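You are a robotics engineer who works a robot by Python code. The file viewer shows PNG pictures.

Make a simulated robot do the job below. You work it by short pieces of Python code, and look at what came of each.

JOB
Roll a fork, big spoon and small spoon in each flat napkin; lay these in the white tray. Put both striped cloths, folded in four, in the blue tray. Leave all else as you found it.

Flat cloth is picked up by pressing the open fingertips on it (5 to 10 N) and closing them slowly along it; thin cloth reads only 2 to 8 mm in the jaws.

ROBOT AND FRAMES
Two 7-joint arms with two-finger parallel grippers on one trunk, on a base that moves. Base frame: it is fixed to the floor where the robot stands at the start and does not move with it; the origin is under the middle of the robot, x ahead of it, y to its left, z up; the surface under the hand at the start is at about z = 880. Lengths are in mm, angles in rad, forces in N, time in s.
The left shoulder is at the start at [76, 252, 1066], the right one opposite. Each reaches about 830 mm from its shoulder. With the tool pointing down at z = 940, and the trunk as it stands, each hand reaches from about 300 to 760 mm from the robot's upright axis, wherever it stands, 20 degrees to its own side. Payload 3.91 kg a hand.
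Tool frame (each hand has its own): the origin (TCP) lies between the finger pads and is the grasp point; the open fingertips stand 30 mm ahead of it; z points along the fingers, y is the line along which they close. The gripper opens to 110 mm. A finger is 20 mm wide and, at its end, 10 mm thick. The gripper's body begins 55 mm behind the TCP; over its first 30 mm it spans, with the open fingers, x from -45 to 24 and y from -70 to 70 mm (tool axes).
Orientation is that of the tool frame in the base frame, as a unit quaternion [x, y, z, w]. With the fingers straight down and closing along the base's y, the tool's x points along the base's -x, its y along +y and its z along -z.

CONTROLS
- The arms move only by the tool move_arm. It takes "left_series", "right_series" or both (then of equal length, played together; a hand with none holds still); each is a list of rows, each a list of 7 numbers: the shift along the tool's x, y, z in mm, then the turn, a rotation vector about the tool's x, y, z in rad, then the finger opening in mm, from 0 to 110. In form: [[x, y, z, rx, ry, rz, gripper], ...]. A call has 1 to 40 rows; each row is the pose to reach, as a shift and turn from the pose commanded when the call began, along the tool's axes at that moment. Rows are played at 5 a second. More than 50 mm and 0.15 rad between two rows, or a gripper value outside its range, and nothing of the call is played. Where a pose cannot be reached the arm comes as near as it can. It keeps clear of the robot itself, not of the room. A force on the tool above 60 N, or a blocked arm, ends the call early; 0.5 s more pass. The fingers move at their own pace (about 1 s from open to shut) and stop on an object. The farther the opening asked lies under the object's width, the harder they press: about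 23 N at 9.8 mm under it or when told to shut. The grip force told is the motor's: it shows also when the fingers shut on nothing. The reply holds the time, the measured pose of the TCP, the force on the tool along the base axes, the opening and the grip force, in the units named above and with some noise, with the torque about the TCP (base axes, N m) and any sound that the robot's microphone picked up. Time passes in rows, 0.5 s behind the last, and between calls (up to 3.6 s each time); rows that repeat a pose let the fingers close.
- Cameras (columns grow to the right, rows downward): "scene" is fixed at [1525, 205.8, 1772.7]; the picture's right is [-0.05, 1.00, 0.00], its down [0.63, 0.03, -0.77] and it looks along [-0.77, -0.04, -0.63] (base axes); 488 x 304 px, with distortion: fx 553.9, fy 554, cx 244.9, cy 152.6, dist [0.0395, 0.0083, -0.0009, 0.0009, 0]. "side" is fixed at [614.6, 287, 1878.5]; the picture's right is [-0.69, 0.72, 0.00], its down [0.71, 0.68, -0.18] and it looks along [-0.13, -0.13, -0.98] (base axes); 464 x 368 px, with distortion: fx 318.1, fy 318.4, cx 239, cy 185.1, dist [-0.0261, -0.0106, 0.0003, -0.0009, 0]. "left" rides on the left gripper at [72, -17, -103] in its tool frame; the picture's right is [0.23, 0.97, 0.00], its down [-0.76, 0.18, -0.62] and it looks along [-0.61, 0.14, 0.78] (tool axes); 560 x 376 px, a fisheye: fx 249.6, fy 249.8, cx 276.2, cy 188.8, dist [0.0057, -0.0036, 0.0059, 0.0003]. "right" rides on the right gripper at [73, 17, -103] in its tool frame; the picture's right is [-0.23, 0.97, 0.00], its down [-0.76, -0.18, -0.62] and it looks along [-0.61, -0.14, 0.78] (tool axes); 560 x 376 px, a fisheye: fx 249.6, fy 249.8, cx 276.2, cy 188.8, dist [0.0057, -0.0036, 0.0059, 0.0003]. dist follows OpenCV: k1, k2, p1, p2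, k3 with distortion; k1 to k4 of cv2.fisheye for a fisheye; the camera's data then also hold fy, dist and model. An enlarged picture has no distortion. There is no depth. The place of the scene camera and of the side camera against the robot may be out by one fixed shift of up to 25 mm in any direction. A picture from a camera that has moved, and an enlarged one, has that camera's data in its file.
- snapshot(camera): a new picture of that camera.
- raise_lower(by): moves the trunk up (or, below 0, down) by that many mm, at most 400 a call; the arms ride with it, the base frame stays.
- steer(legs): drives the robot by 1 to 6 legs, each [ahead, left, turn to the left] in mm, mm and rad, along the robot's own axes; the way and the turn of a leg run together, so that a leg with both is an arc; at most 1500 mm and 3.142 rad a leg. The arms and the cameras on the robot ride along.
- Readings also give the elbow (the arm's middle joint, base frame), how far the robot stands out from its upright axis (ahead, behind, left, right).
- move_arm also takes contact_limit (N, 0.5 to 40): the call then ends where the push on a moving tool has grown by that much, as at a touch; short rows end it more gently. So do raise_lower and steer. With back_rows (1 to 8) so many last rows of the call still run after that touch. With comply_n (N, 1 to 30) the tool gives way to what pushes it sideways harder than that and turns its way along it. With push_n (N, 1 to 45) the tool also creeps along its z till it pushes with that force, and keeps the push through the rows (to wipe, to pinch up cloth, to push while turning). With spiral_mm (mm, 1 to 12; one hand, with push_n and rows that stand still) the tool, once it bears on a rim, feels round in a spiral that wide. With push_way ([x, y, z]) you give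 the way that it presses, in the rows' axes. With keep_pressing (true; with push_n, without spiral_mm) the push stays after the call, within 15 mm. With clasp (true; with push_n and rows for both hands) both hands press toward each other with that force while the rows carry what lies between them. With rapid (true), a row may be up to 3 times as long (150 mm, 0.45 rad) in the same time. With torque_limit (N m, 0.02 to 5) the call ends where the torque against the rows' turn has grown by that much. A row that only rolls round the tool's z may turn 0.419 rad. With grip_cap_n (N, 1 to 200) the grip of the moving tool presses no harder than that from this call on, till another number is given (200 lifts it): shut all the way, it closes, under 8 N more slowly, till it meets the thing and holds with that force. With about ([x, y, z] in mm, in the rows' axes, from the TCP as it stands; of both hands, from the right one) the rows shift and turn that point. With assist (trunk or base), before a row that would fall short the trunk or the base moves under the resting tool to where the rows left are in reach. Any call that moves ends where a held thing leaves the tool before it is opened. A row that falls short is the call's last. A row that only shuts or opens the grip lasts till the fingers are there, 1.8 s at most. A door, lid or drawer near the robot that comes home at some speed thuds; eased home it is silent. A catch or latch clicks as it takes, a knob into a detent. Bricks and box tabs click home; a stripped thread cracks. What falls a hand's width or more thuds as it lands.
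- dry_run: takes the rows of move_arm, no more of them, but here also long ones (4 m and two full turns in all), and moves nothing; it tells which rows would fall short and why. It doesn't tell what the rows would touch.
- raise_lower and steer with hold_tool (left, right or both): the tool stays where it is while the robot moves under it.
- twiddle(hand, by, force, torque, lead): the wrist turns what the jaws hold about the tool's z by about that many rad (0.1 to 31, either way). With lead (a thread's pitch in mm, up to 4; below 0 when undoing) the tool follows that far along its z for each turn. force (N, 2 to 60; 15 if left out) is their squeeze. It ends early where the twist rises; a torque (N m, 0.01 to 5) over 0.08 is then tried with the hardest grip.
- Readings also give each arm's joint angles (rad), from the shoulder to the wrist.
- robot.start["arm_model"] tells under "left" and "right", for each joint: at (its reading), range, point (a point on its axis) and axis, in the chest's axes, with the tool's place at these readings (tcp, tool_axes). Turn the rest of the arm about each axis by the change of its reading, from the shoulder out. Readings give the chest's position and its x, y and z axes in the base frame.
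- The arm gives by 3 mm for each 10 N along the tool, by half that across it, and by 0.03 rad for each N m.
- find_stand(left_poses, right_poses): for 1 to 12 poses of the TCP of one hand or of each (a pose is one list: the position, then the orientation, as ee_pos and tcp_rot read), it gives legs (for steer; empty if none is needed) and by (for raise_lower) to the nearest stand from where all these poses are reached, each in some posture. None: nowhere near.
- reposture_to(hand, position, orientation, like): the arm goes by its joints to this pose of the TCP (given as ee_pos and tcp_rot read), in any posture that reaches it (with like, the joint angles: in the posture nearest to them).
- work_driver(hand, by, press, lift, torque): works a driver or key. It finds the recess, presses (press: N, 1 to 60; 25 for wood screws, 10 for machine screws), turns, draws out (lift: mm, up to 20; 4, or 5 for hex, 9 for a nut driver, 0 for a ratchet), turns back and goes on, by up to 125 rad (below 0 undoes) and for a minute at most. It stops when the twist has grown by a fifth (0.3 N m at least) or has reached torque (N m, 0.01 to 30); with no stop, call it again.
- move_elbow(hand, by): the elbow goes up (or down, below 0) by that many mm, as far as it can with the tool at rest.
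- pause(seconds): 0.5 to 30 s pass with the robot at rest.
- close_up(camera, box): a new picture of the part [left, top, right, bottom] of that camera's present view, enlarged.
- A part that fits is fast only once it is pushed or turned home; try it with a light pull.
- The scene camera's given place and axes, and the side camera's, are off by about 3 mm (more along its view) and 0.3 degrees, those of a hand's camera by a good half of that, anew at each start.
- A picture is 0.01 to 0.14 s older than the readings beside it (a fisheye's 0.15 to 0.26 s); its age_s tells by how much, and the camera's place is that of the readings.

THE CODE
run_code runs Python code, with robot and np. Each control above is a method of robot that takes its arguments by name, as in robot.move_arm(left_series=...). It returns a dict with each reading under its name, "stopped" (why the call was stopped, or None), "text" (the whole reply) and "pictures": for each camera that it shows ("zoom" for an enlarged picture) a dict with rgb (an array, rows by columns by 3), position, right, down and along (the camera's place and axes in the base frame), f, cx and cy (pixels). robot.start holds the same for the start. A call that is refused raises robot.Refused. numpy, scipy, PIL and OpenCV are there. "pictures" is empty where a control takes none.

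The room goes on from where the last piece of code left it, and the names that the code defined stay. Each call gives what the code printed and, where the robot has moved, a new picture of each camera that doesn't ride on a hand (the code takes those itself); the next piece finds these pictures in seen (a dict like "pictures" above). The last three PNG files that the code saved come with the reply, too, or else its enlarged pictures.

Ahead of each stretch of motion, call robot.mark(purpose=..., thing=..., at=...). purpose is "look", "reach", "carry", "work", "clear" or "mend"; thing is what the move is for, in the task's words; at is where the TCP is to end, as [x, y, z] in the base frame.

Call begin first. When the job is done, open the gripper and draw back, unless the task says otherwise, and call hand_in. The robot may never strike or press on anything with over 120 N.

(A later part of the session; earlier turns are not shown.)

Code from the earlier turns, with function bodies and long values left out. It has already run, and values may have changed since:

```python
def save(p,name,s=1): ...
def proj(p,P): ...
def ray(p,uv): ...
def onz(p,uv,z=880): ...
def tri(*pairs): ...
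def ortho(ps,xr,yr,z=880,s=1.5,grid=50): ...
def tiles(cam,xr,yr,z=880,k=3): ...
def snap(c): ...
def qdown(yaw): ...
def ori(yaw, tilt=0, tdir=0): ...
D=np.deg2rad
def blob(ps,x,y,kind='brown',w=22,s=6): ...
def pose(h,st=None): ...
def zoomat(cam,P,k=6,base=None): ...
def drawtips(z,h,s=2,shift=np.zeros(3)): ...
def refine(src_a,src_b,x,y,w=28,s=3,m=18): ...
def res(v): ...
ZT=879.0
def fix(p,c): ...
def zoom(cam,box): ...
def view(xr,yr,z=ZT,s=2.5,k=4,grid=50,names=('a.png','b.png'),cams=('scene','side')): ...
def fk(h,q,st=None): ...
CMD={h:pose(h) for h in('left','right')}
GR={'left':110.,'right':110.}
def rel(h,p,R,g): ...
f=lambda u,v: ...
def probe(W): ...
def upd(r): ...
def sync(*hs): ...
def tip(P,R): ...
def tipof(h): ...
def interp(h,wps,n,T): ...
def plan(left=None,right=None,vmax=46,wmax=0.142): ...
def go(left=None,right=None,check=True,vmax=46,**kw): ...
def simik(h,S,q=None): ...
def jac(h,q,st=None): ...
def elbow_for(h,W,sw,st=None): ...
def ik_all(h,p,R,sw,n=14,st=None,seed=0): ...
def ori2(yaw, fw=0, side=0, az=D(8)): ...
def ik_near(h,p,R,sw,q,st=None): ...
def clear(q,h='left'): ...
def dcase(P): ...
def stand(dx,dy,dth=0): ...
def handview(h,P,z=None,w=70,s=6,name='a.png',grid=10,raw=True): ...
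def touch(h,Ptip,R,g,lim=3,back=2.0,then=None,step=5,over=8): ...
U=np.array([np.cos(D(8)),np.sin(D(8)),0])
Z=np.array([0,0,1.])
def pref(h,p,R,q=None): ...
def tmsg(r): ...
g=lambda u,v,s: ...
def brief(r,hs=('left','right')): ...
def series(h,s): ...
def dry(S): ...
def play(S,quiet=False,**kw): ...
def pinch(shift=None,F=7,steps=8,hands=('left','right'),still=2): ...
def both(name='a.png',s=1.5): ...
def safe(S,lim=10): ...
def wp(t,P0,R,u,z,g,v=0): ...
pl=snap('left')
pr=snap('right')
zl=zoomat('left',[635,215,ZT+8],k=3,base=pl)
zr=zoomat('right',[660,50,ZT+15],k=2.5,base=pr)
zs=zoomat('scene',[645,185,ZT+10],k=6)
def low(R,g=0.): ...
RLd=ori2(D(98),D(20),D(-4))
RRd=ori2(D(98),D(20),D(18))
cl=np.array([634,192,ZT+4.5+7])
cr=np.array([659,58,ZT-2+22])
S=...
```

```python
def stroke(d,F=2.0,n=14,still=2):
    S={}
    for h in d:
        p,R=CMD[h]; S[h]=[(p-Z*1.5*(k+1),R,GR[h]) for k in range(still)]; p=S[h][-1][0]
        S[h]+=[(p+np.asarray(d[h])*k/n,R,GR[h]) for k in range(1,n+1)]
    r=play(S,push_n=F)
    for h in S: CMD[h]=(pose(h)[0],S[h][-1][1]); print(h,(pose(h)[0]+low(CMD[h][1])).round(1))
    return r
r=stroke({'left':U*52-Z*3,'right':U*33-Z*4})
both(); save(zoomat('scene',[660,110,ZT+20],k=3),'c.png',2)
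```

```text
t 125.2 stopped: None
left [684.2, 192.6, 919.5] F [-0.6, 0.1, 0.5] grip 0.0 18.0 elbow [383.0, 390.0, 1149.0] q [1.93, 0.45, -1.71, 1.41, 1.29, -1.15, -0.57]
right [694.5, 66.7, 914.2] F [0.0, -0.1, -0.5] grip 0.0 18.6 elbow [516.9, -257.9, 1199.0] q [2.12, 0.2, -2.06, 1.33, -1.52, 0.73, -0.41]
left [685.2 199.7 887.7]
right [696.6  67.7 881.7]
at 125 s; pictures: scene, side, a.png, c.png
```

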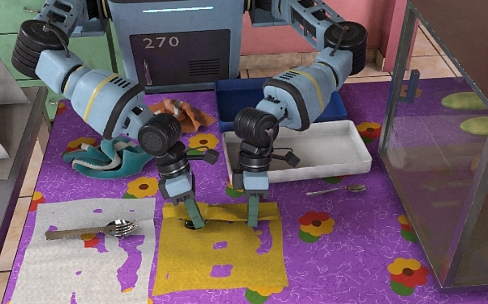

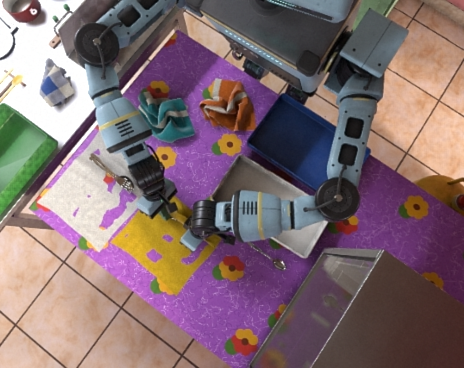

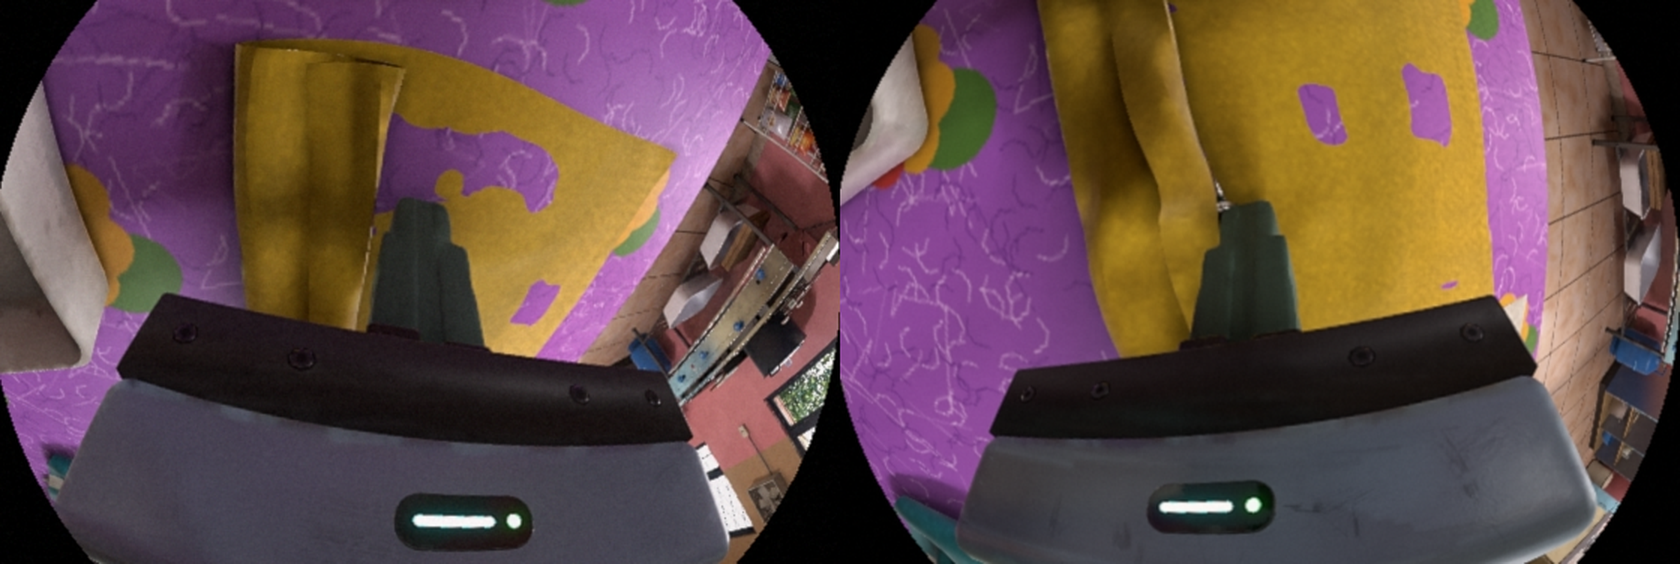

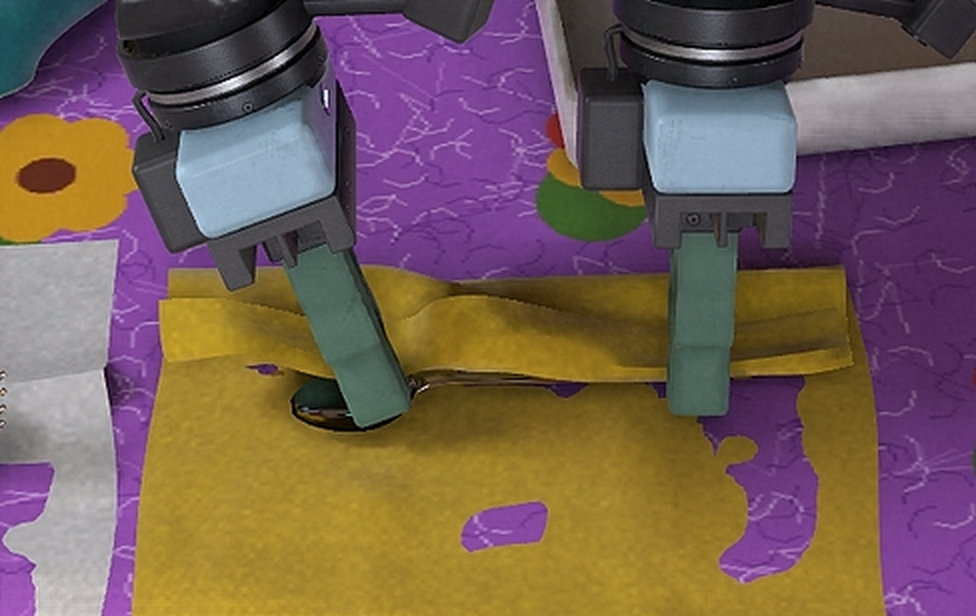

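```python
pl=snap('left'); pr=snap('right')
zr=zoomat('right',[660,115,ZT+18],k=2.2,base=pr); save(zr,'a.png',2)
zs=zoomat('scene',[660,115,ZT+15],k=6); save(zs,'b.png',2.5)
zt_=zoomat('side',[660,115,ZT+15],k=6); save(zt_,'c.png',2)
```

```text
at 125 s; pictures: a.png, b.png, c.png
```

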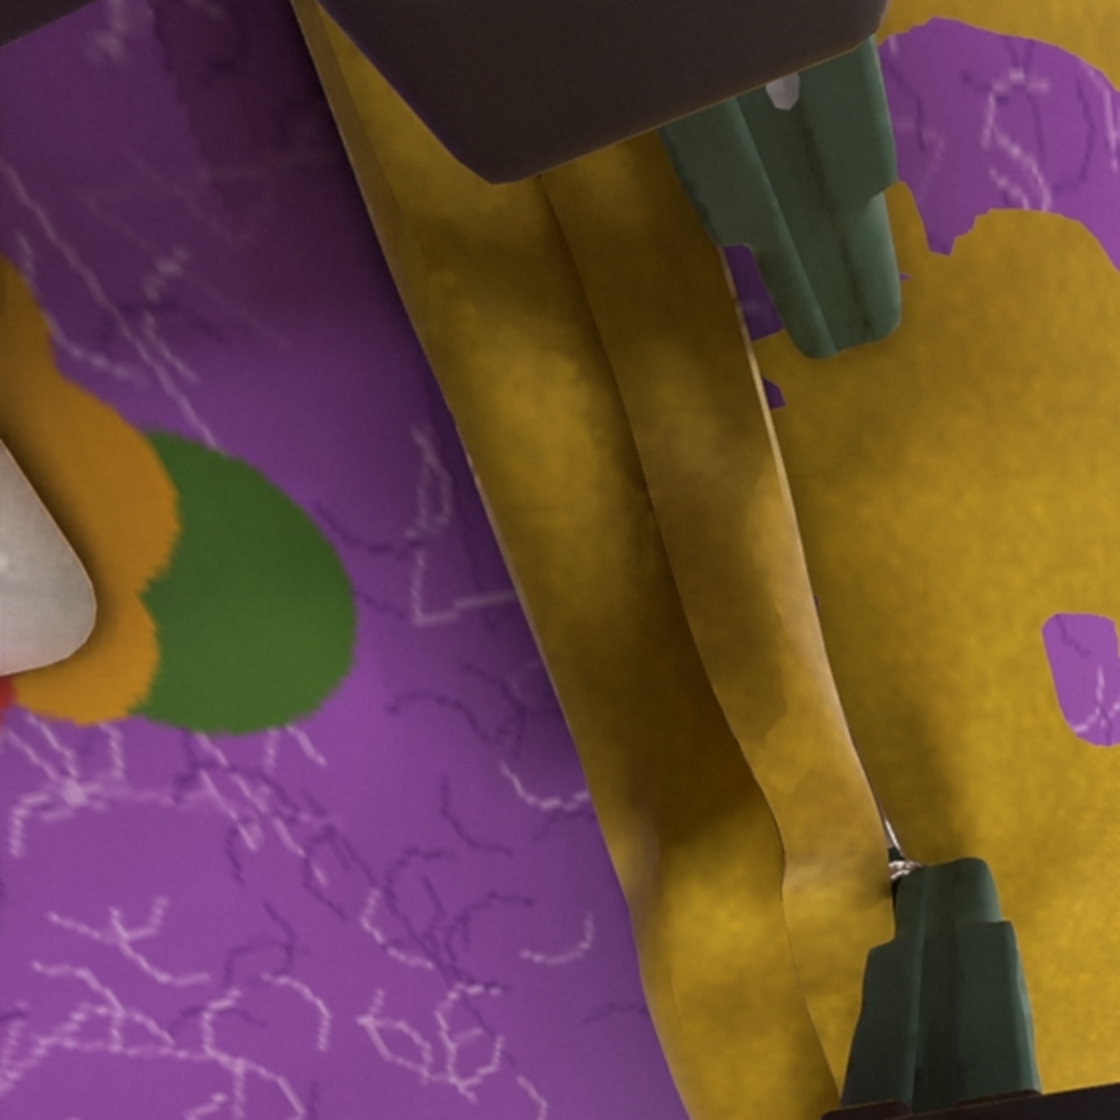

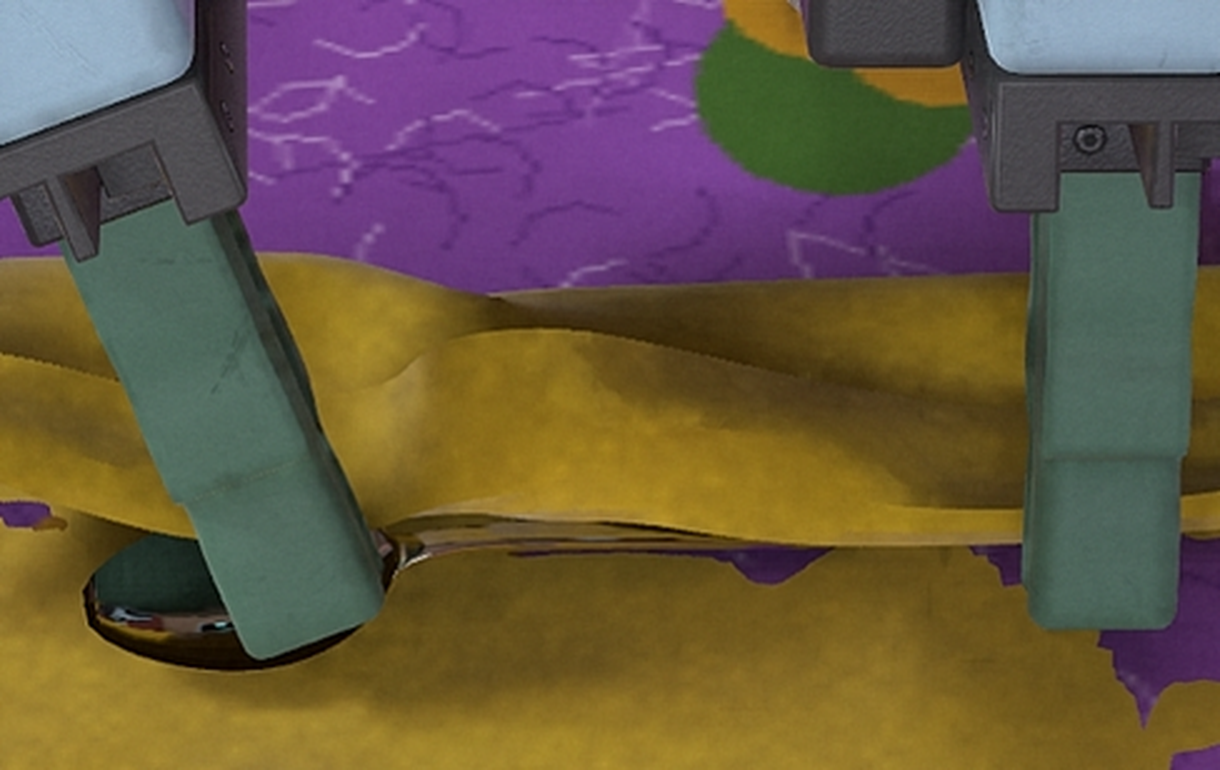

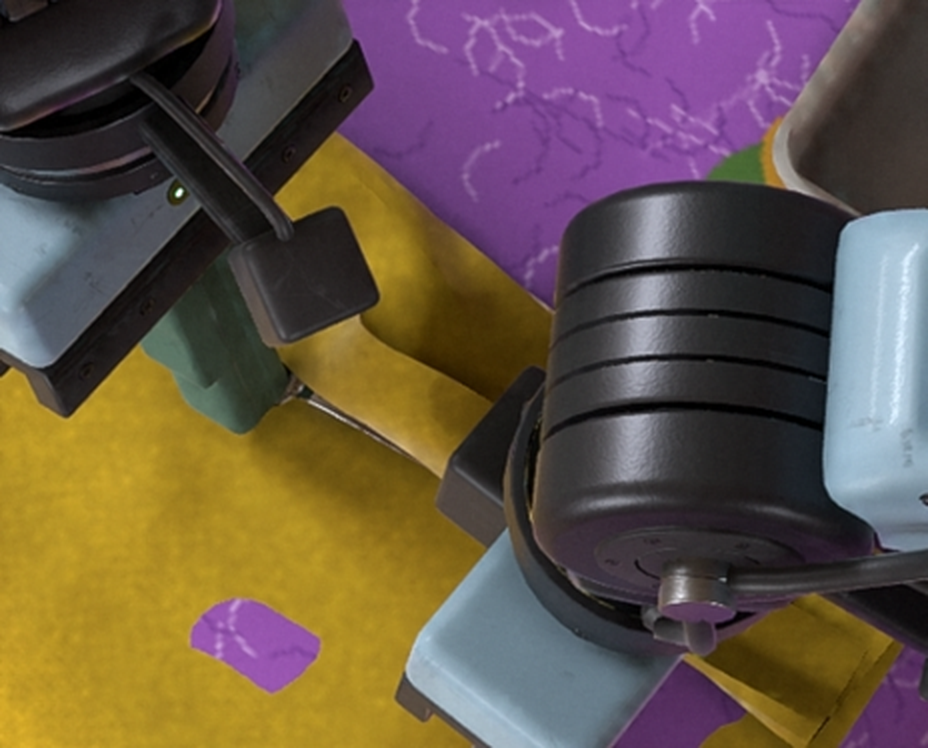

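```python
def match(pa,uva,pb,poly):
    poly=np.array(poly,float); best=None
    for a,b in zip(poly,poly[1:]):
        for s in np.linspace(0,1,30):
            X,e=tri((pa,uva),(pb,a+(b-a)*s)); er=np.abs(e[0]).sum()+np.abs(e[1]).sum()
            if best is None or er<best[0]: best=(er,X)
    return best[1].round(1),round(best[0],1)
edge_side=[g(*p,2) for p in((360,315),(368,332),(395,352),(440,375),(490,402))]
edge_r=[g(*p,2) for p in((545,180),(600,340),(650,500),(690,640),(735,735),(770,800),(785,870),(795,970))]
for uv in((460,338),(560,330),(660,342),(760,368)): print('edge',match(zs,g(*uv,2.5),zt_,edge_side),match(zs,g(*uv,2.5),zr,edge_r))
crest_r=[g(*p,2) for p in((725,260),(765,410),(800,550),(835,690),(880,820))]
for uv in((450,515),(560,520),(700,535),(850,545)): print('crest',match(zs,g(*uv,2.5),zr,crest_r))
```

```text
edge (array([668.6,  94.4, 911.6]), np.float64(0.3)) (array([665.1,  93.9, 908.2]), np.float64(0.1))
edge (array([665.4, 108.6, 910.8]), np.float64(0.1)) (array([662. , 108.1, 907.4]), np.float64(0.5))
edge (array([661.3, 122.7, 904.8]), np.float64(0.6)) (array([657.6, 122.3, 901.1]), np.float64(0.8))
edge (array([660.8, 131.7, 901. ]), np.float64(33.6)) (array([654.9, 136.7, 893.7]), np.float64(0.8))
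crest (array([685.9,  94.3, 892.9]), np.float64(3.4))
crest (array([683. , 109.2, 889.6]), np.float64(0.9))
crest (array([680. , 129.4, 884.3]), np.float64(0.5))
crest (array([677.7, 151. , 880.7]), np.float64(0.0))
at 125 s; pictures: none, as the robot has not moved
```

```python
RLf=ori(D(2),D(45),D(2)); RRf=ori(D(14),D(45),D(14))
def corner(R,g):   # middle of the two fingers' lowest edges
    a=-9 if R.apply([1,0,0])[2]>0 else 9
    return R.apply([a,0,30])
CL=np.array([836,238,ZT]); CR=np.array([859,25,ZT])
robot.mark(purpose='reach',thing='yellow napkin, far corners',at=(CL-corner(RLf,32)).round().tolist())
pl0,pr0=CMD['left'][0],CMD['right'][0]
Rlm=ori2(D(52),D(32),D(-3)); Rrm=ori2(D(56),D(32),D(10))
S=safe(plan(left=[(2,pl0+[0,3,28],RLd,0),(8,tip([755,232,ZT+62],Rlm),Rlm,24),(13,CL+Z*35-U*12-corner(RLf,32),RLf,32),(15.5,CL+Z*17-corner(RLf,32),RLf,32)],
            right=[(2,pr0+[-4,-5,34],RRd,0),(8,tip([775,25,ZT+62],Rrm),Rrm,24),(13,CR+Z*30-U*12-corner(RRf,32),RRf,32),(15.5,CR+Z*11-corner(RRf,32),RRf,32)]))
r=play(S)
hp=handview('left',CL+Z*4,s=4,w=70); hp2=handview('right',CR-Z*2,s=4,w=70,name='b.png')
save(zoomat('scene',[760,130,ZT+20],k=2.5),'c.png',2)
```

```text
case clearance 36
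t 130.9 stopped: None
left [821.2, 237.7, 923.7] F [-0.7, 0.2, 0.9] grip 31.0 0.1 elbow [409.0, 334.9, 1144.2] q [1.93, 0.26, -1.9, 0.92, 1.15, -0.64, -2.27]
right [844.6, 21.1, 918.0] F [-0.5, 0.2, -1.2] grip 31.0 0.2 elbow [514.1, -219.0, 1162.0] q [2.0, 0.08, -2.12, 0.89, -1.96, 0.65, 1.16]
at 131 s; pictures: scene, side, a.png, b.png, c.png
```

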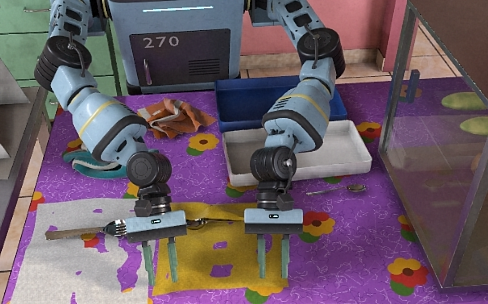

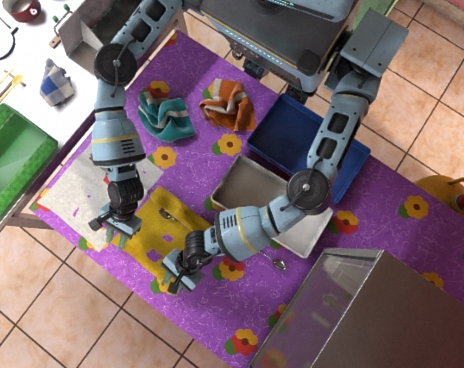

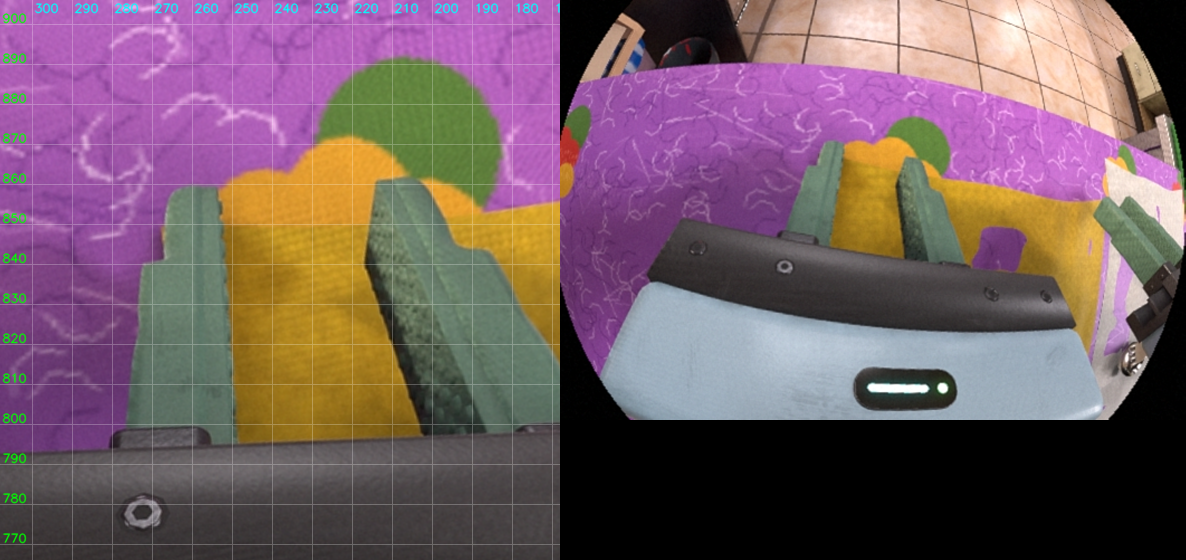

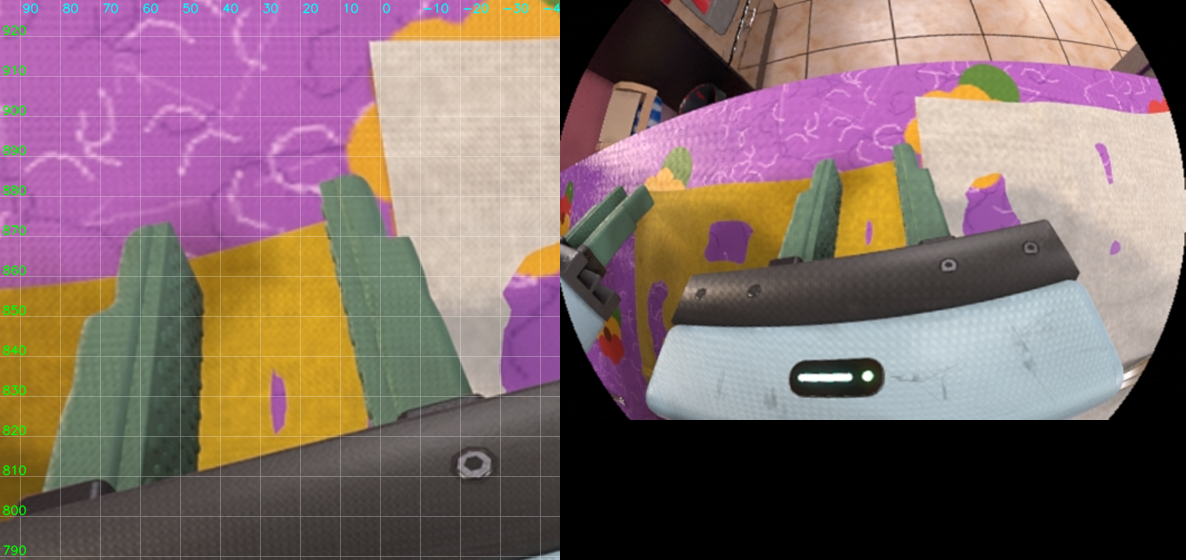

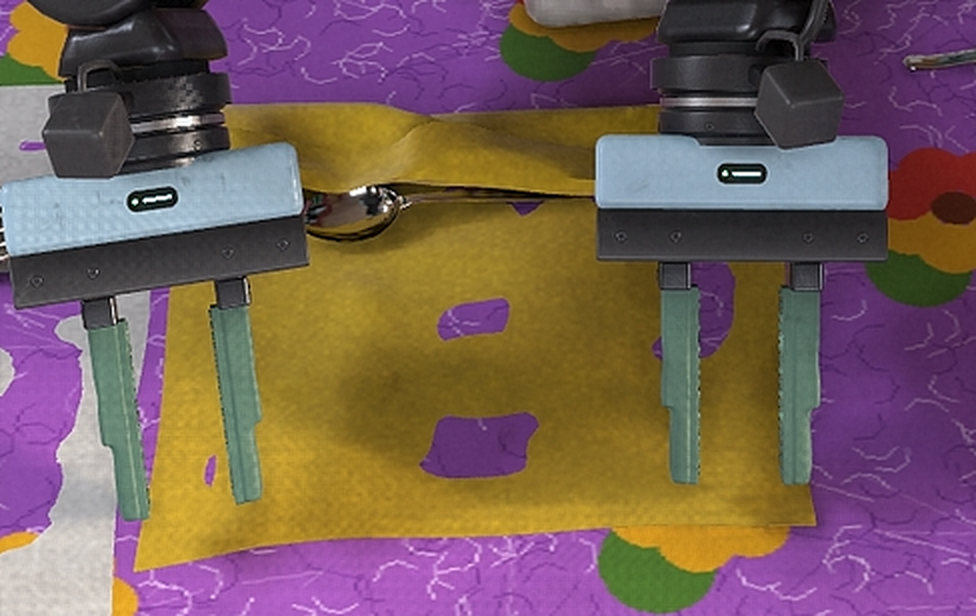

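```python
CL=np.array([836,236,ZT]); CR=np.array([857,30,ZT])
r=play(plan(left=[(3,CL+Z*7-corner(RLf,32),RLf,32)],right=[(3,CR+Z*1-corner(RRf,32),RRf,32)]))
def pinch(sh,F=6,n=3,way=None,hold=2):
    S={}
    for h,d in sh.items():
        p,R=CMD[h]; g0=GR[h]; d=np.asarray(d,float)
        S[h]=[(p,R,g0)]*hold+[(p+d*k/n,R,float(g0*(1-k/n))) for k in range(1,n+1)]+[(p+d,R,0.)]
    w=CMD[list(sh)[0]][1].inv().apply([0,0,-1])
    r=play(S,push_n=F,push_way=[float(x) for x in w])
    for h in S: CMD[h]=(pose(h)[0],S[h][-1][1]); print(h,'tip',tipof(h).round(1))
    return r
robot.mark(purpose='work',thing='yellow napkin, far corners',at=(CL-corner(RLf,32)).round().tolist())
r=pinch({'left':-RLf.apply([0,1,0])*np.sign(RLf.apply([0,1,0])[1])*13,'right':RRf.apply([0,1,0])*np.sign(RRf.apply([0,1,0])[1])*13})
both(); save(zoomat('scene',[760,130,ZT+20],k=2.5),'c.png',2)
```

```text
t 131.8 stopped: None
left [821.3, 235.4, 913.6] F [-0.5, 0.3, 0.8] grip 31.0 0.0 elbow [410.1, 332.1, 1138.0] q [1.91, 0.26, -1.91, 0.9, 1.14, -0.62, -2.26]
right [841.9, 26.1, 907.3] F [-0.5, 0.0, -0.9] grip 31.0 0.0 elbow [513.0, -214.1, 1154.9] q [1.98, 0.06, -2.13, 0.87, -1.98, 0.65, 1.18]
t 133.4 stopped: None
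left [821.1, 222.8, 910.8] F [0.0, 0.9, 6.3] grip 2.3 4.3 elbow [412.0, 325.0, 1135.1] q [1.9, 0.23, -1.9, 0.89, 1.11, -0.62, -2.24]
right [839.0, 37.8, 902.6] F [-0.6, -1.7, 6.1] grip 2.0 3.9 elbow [508.9, -201.1, 1147.0] q [1.96, 0.02, -2.12, 0.82, -1.99, 0.65, 1.18]
left tip [842.5 223.5 889.7]
right tip [859.7  42.9 881.5]
at 133 s; pictures: scene, side, a.png, c.png
```

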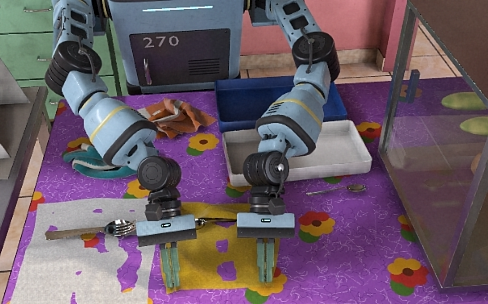

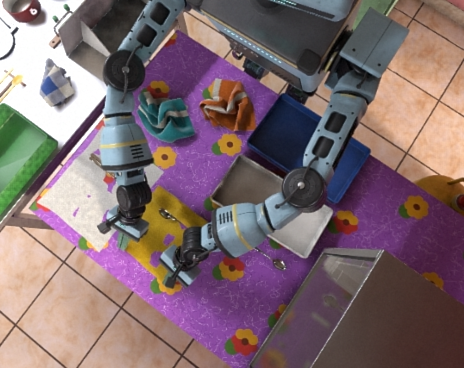

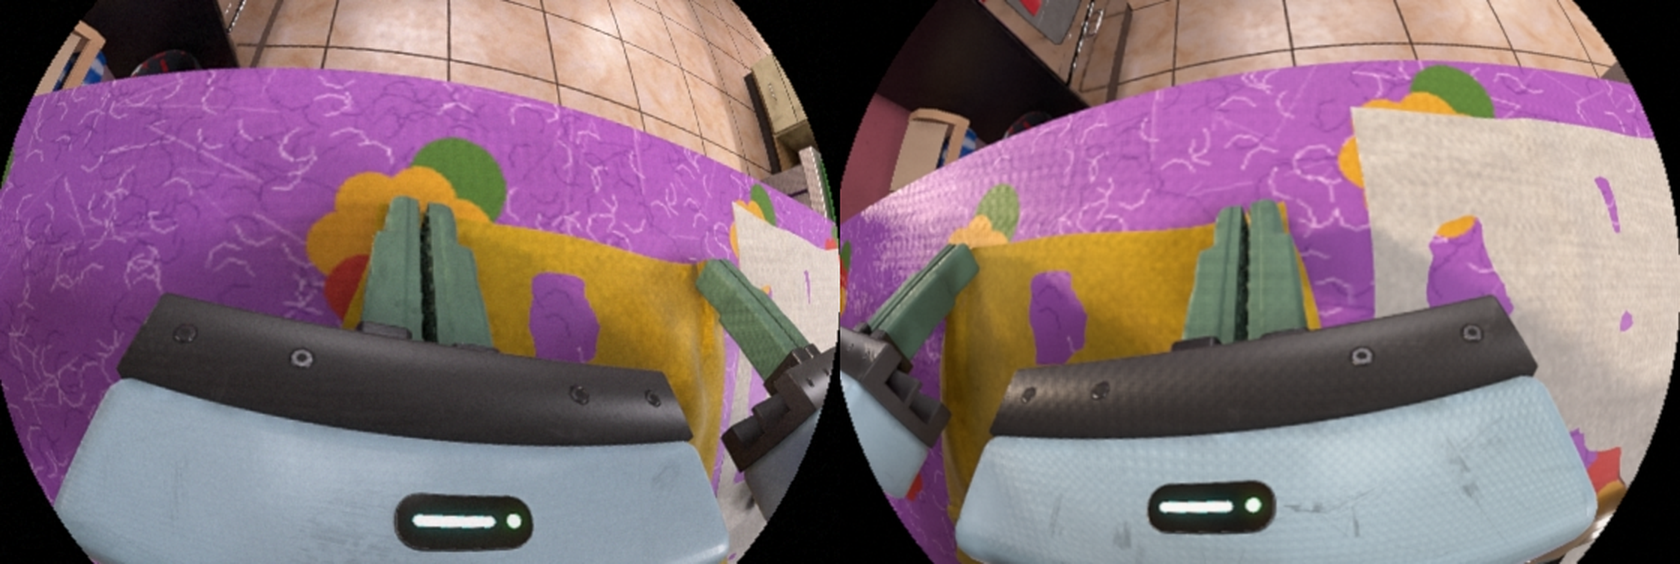

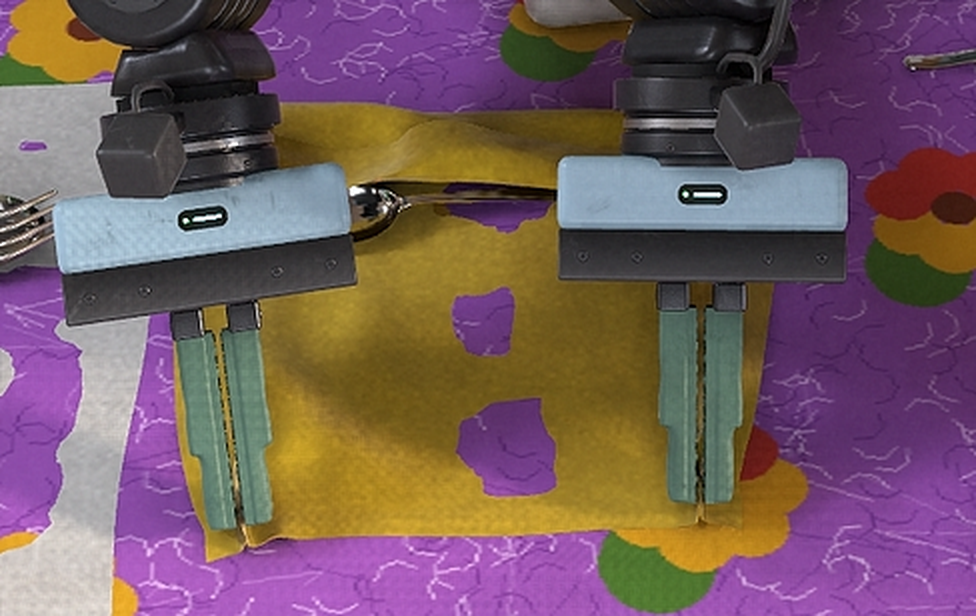

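```python
def cw(t,R,x,y,z,h,g=0): return (t,np.array([x,y,ZT+z+(4 if h=='left' else -3)])-corner(R,0),R,g)
robot.mark(purpose='work',thing='yellow napkin: wind the tail over the cutlery',at=cw(0,RLf,540,205,55,'left')[1].round().tolist())
Lw=[(1.5,836,223,1),(5,815,222,55),(8,760,219,115),(10.5,690,215,140),(13,620,211,125),(15.5,567,207,90),(18.5,540,205,55)]
Rw_=[(1.5,853.5,41.5,1),(5,833,40.5,52),(8,780,37.5,112),(10.5,710,33.5,137),(13,640,29.5,122),(15.5,590,26,85),(18.5,565,24,42)]
S=safe(plan(left=[cw(t,RLf,x,y,z,'left') for t,x,y,z in Lw],right=[cw(t,RRf,x,y,z,'right') for t,x,y,z in Rw_]))
r=play(S)
both(); V8=view((500,780),(-50,300),s=2.8,k=5,grid=20,names=('b.png','c.png'))
```

```text
case clearance 33
t 137.6 stopped: None
left [525.3, 203.9, 962.6] F [-0.1, 0.3, 1.0] grip 2.3 4.9 elbow [304.0, 480.0, 1190.1] q [2.11, 0.8, -1.99, 2.35, 0.58, -1.25, -1.47]
right [550.8, 21.8, 941.6] F [-0.1, 0.1, -1.3] grip 2.0 3.5 elbow [510.2, -253.0, 1245.0] q [2.26, 0.18, -2.14, 2.11, -2.38, 1.31, 2.14]
at 138 s; pictures: scene, side, a.png, b.png, c.png
```

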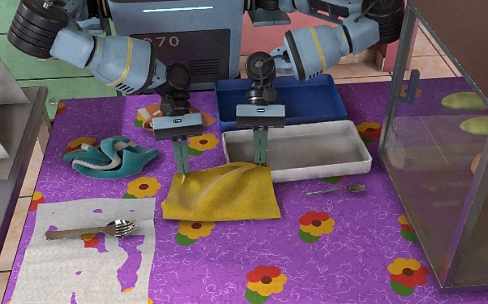

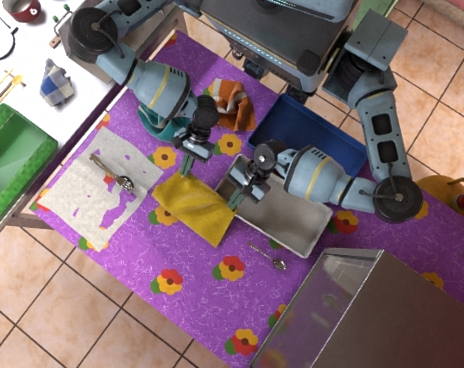

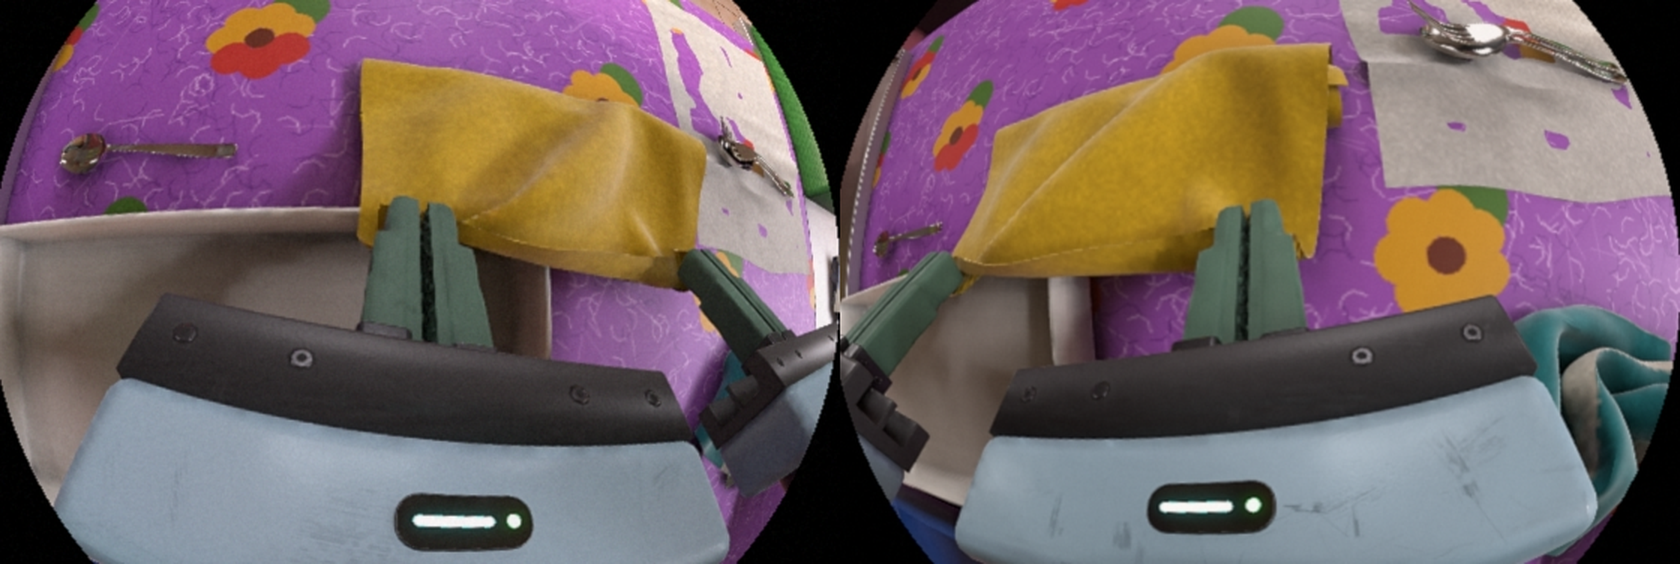

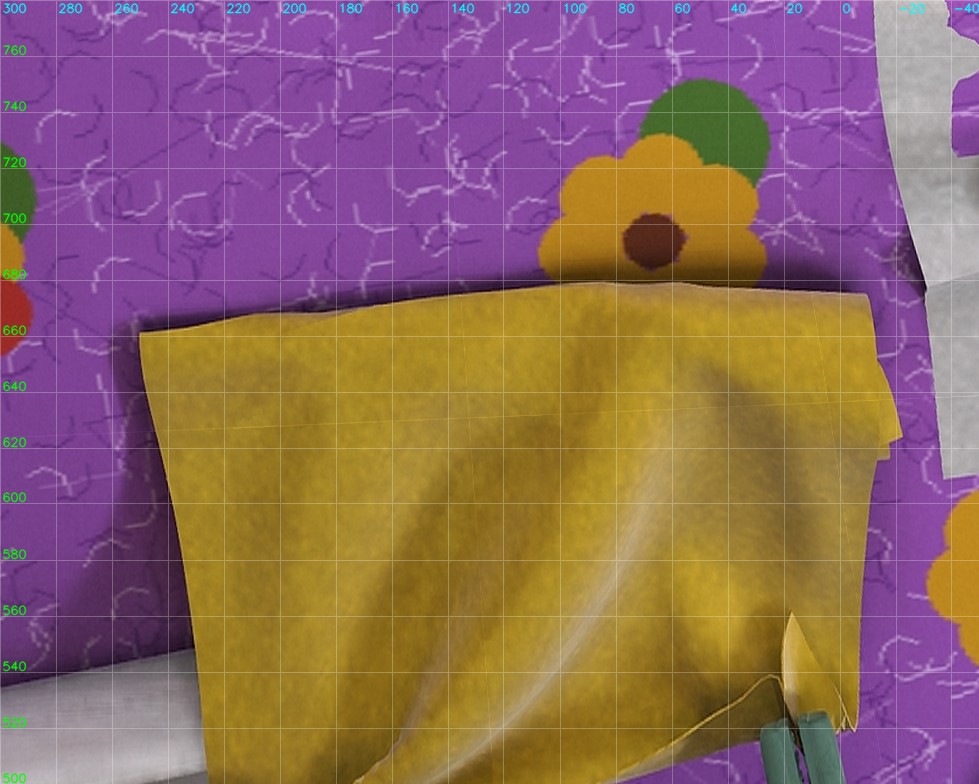

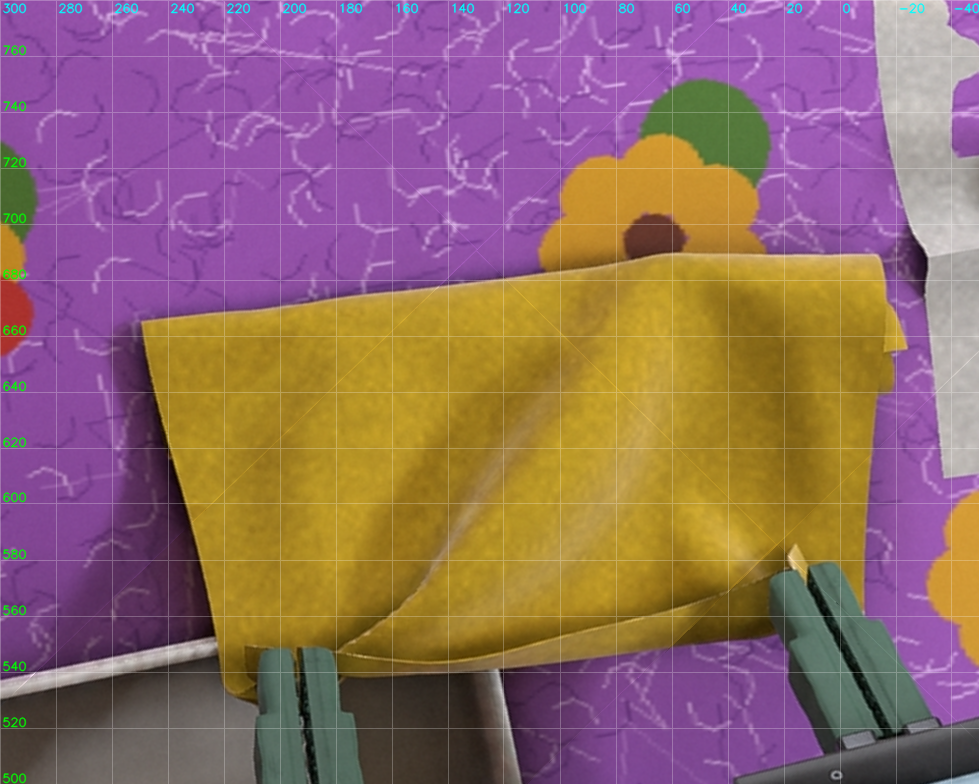

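```python
robot.mark(purpose='work',thing='yellow napkin: lay the tail down',at=cw(0,RRf,545,22,12,'right')[1].round().tolist())
RG=ori(D(98)); PG=np.array([652,101,ZT])
S=safe(plan(left=[cw(3,RLf,539,205,47,'left'),cw(5,RLf,538,205,47,'left',24),cw(7.5,RLf,515,205,78,'left',30)],
            right=[cw(3,RRf,546,22,20,'right'),cw(5,RRf,544,22,17,'right',24),cw(7.5,RRf,520,20,50,'right',30)]))
r=play(S)
both(); V8=view((480,740),(-50,300),s=2.8,k=5,grid=20,names=('b.png','c.png'))
```

```text
case clearance 55
t 139.6 stopped: None
left [500.0, 203.6, 984.7] F [-0.6, 0.5, 0.6] grip 29.9 0.1 elbow [293.0, 486.9, 1200.0] q [2.16, 0.84, -1.96, 2.45, 0.63, -1.31, -1.47]
right [505.4, 17.3, 949.7] F [-0.1, 0.4, -1.4] grip 29.9 0.0 elbow [508.0, -240.8, 1247.0] q [2.26, 0.14, -2.1, 2.24, -2.36, 1.44, 2.23]
at 140 s; pictures: scene, side, a.png, b.png, c.png
```

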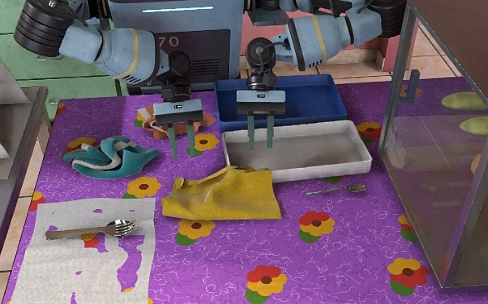

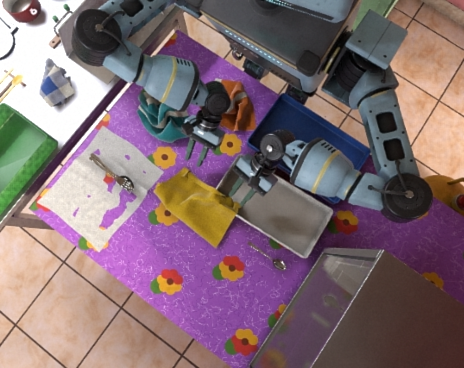

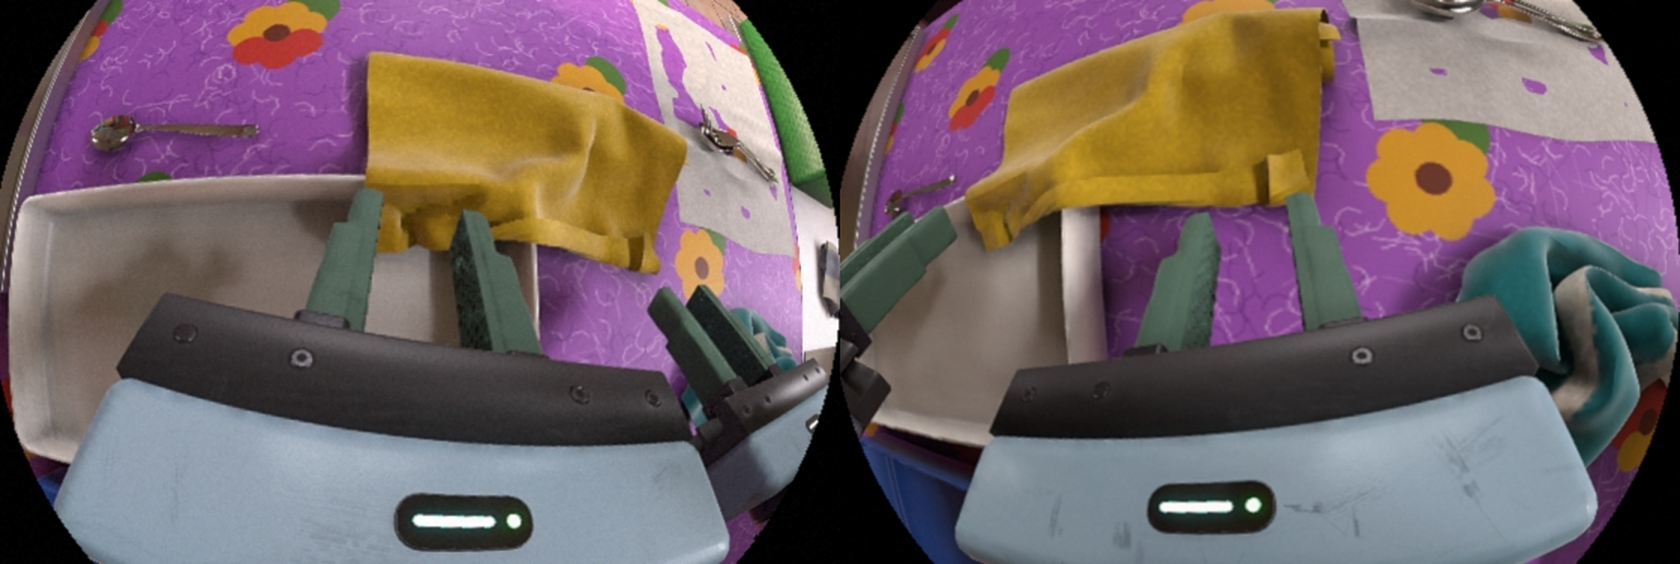

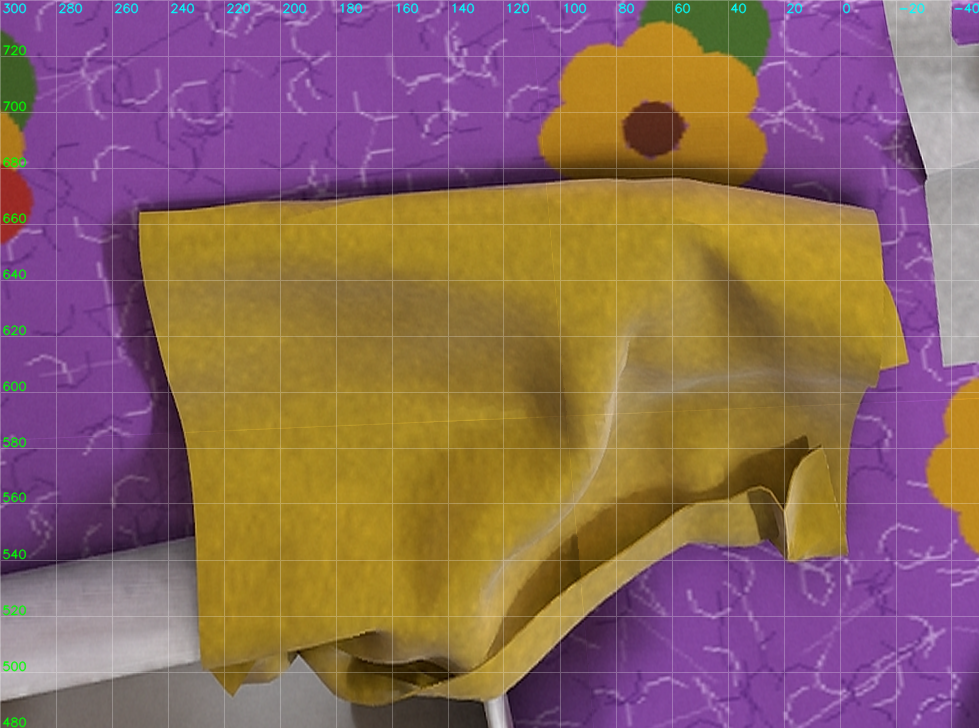

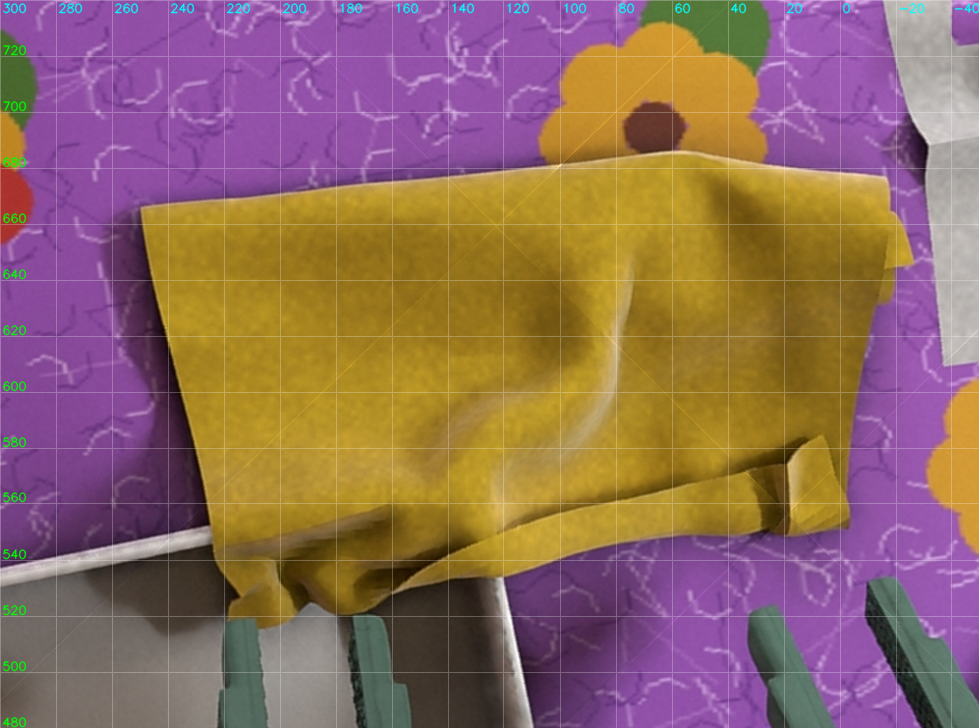

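```python
RG=ori(D(95.5)); PG=np.array([653,101,ZT]); RRw=ori(D(11))
robot.mark(purpose='reach',thing='yellow roll',at=tip(PG+Z*8,RG).round().tolist())
Rm1=ori2(D(50),D(22),0)
S=safe(plan(left=[(6,tip([595,160,ZT+88],Rm1),Rm1,60),(11,tip(PG+[-4,4,62],RG),RG,80),(13,tip(PG+Z*42,RG),RG,80)],
            right=[(7,tip([480,-55,ZT+105],ori(D(11),D(10),D(11))),ori(D(11),D(10),D(11)),32)]))
r=play(S)
hp=handview('left',PG+Z*12,s=4,w=90); save(zoomat('scene',[640,110,ZT+20],k=3),'c.png',2)
```

```text
case clearance 26
t 144.7 stopped: None
left [653.8, 100.3, 947.6] F [-0.2, 0.0, 0.2] grip 78.8 0.1 elbow [421.1, 300.9, 1158.0] q [1.95, 0.16, -1.63, 1.15, 1.57, -1.5, -0.66]
right [474.8, -55.6, 1009.9] F [0.0, 0.1, -0.3] grip 32.9 0.0 elbow [488.9, -355.0, 1285.0] q [2.4, 0.48, -1.89, 2.23, -1.52, 1.27, 1.69]
at 145 s; pictures: scene, side, a.png, c.png
```

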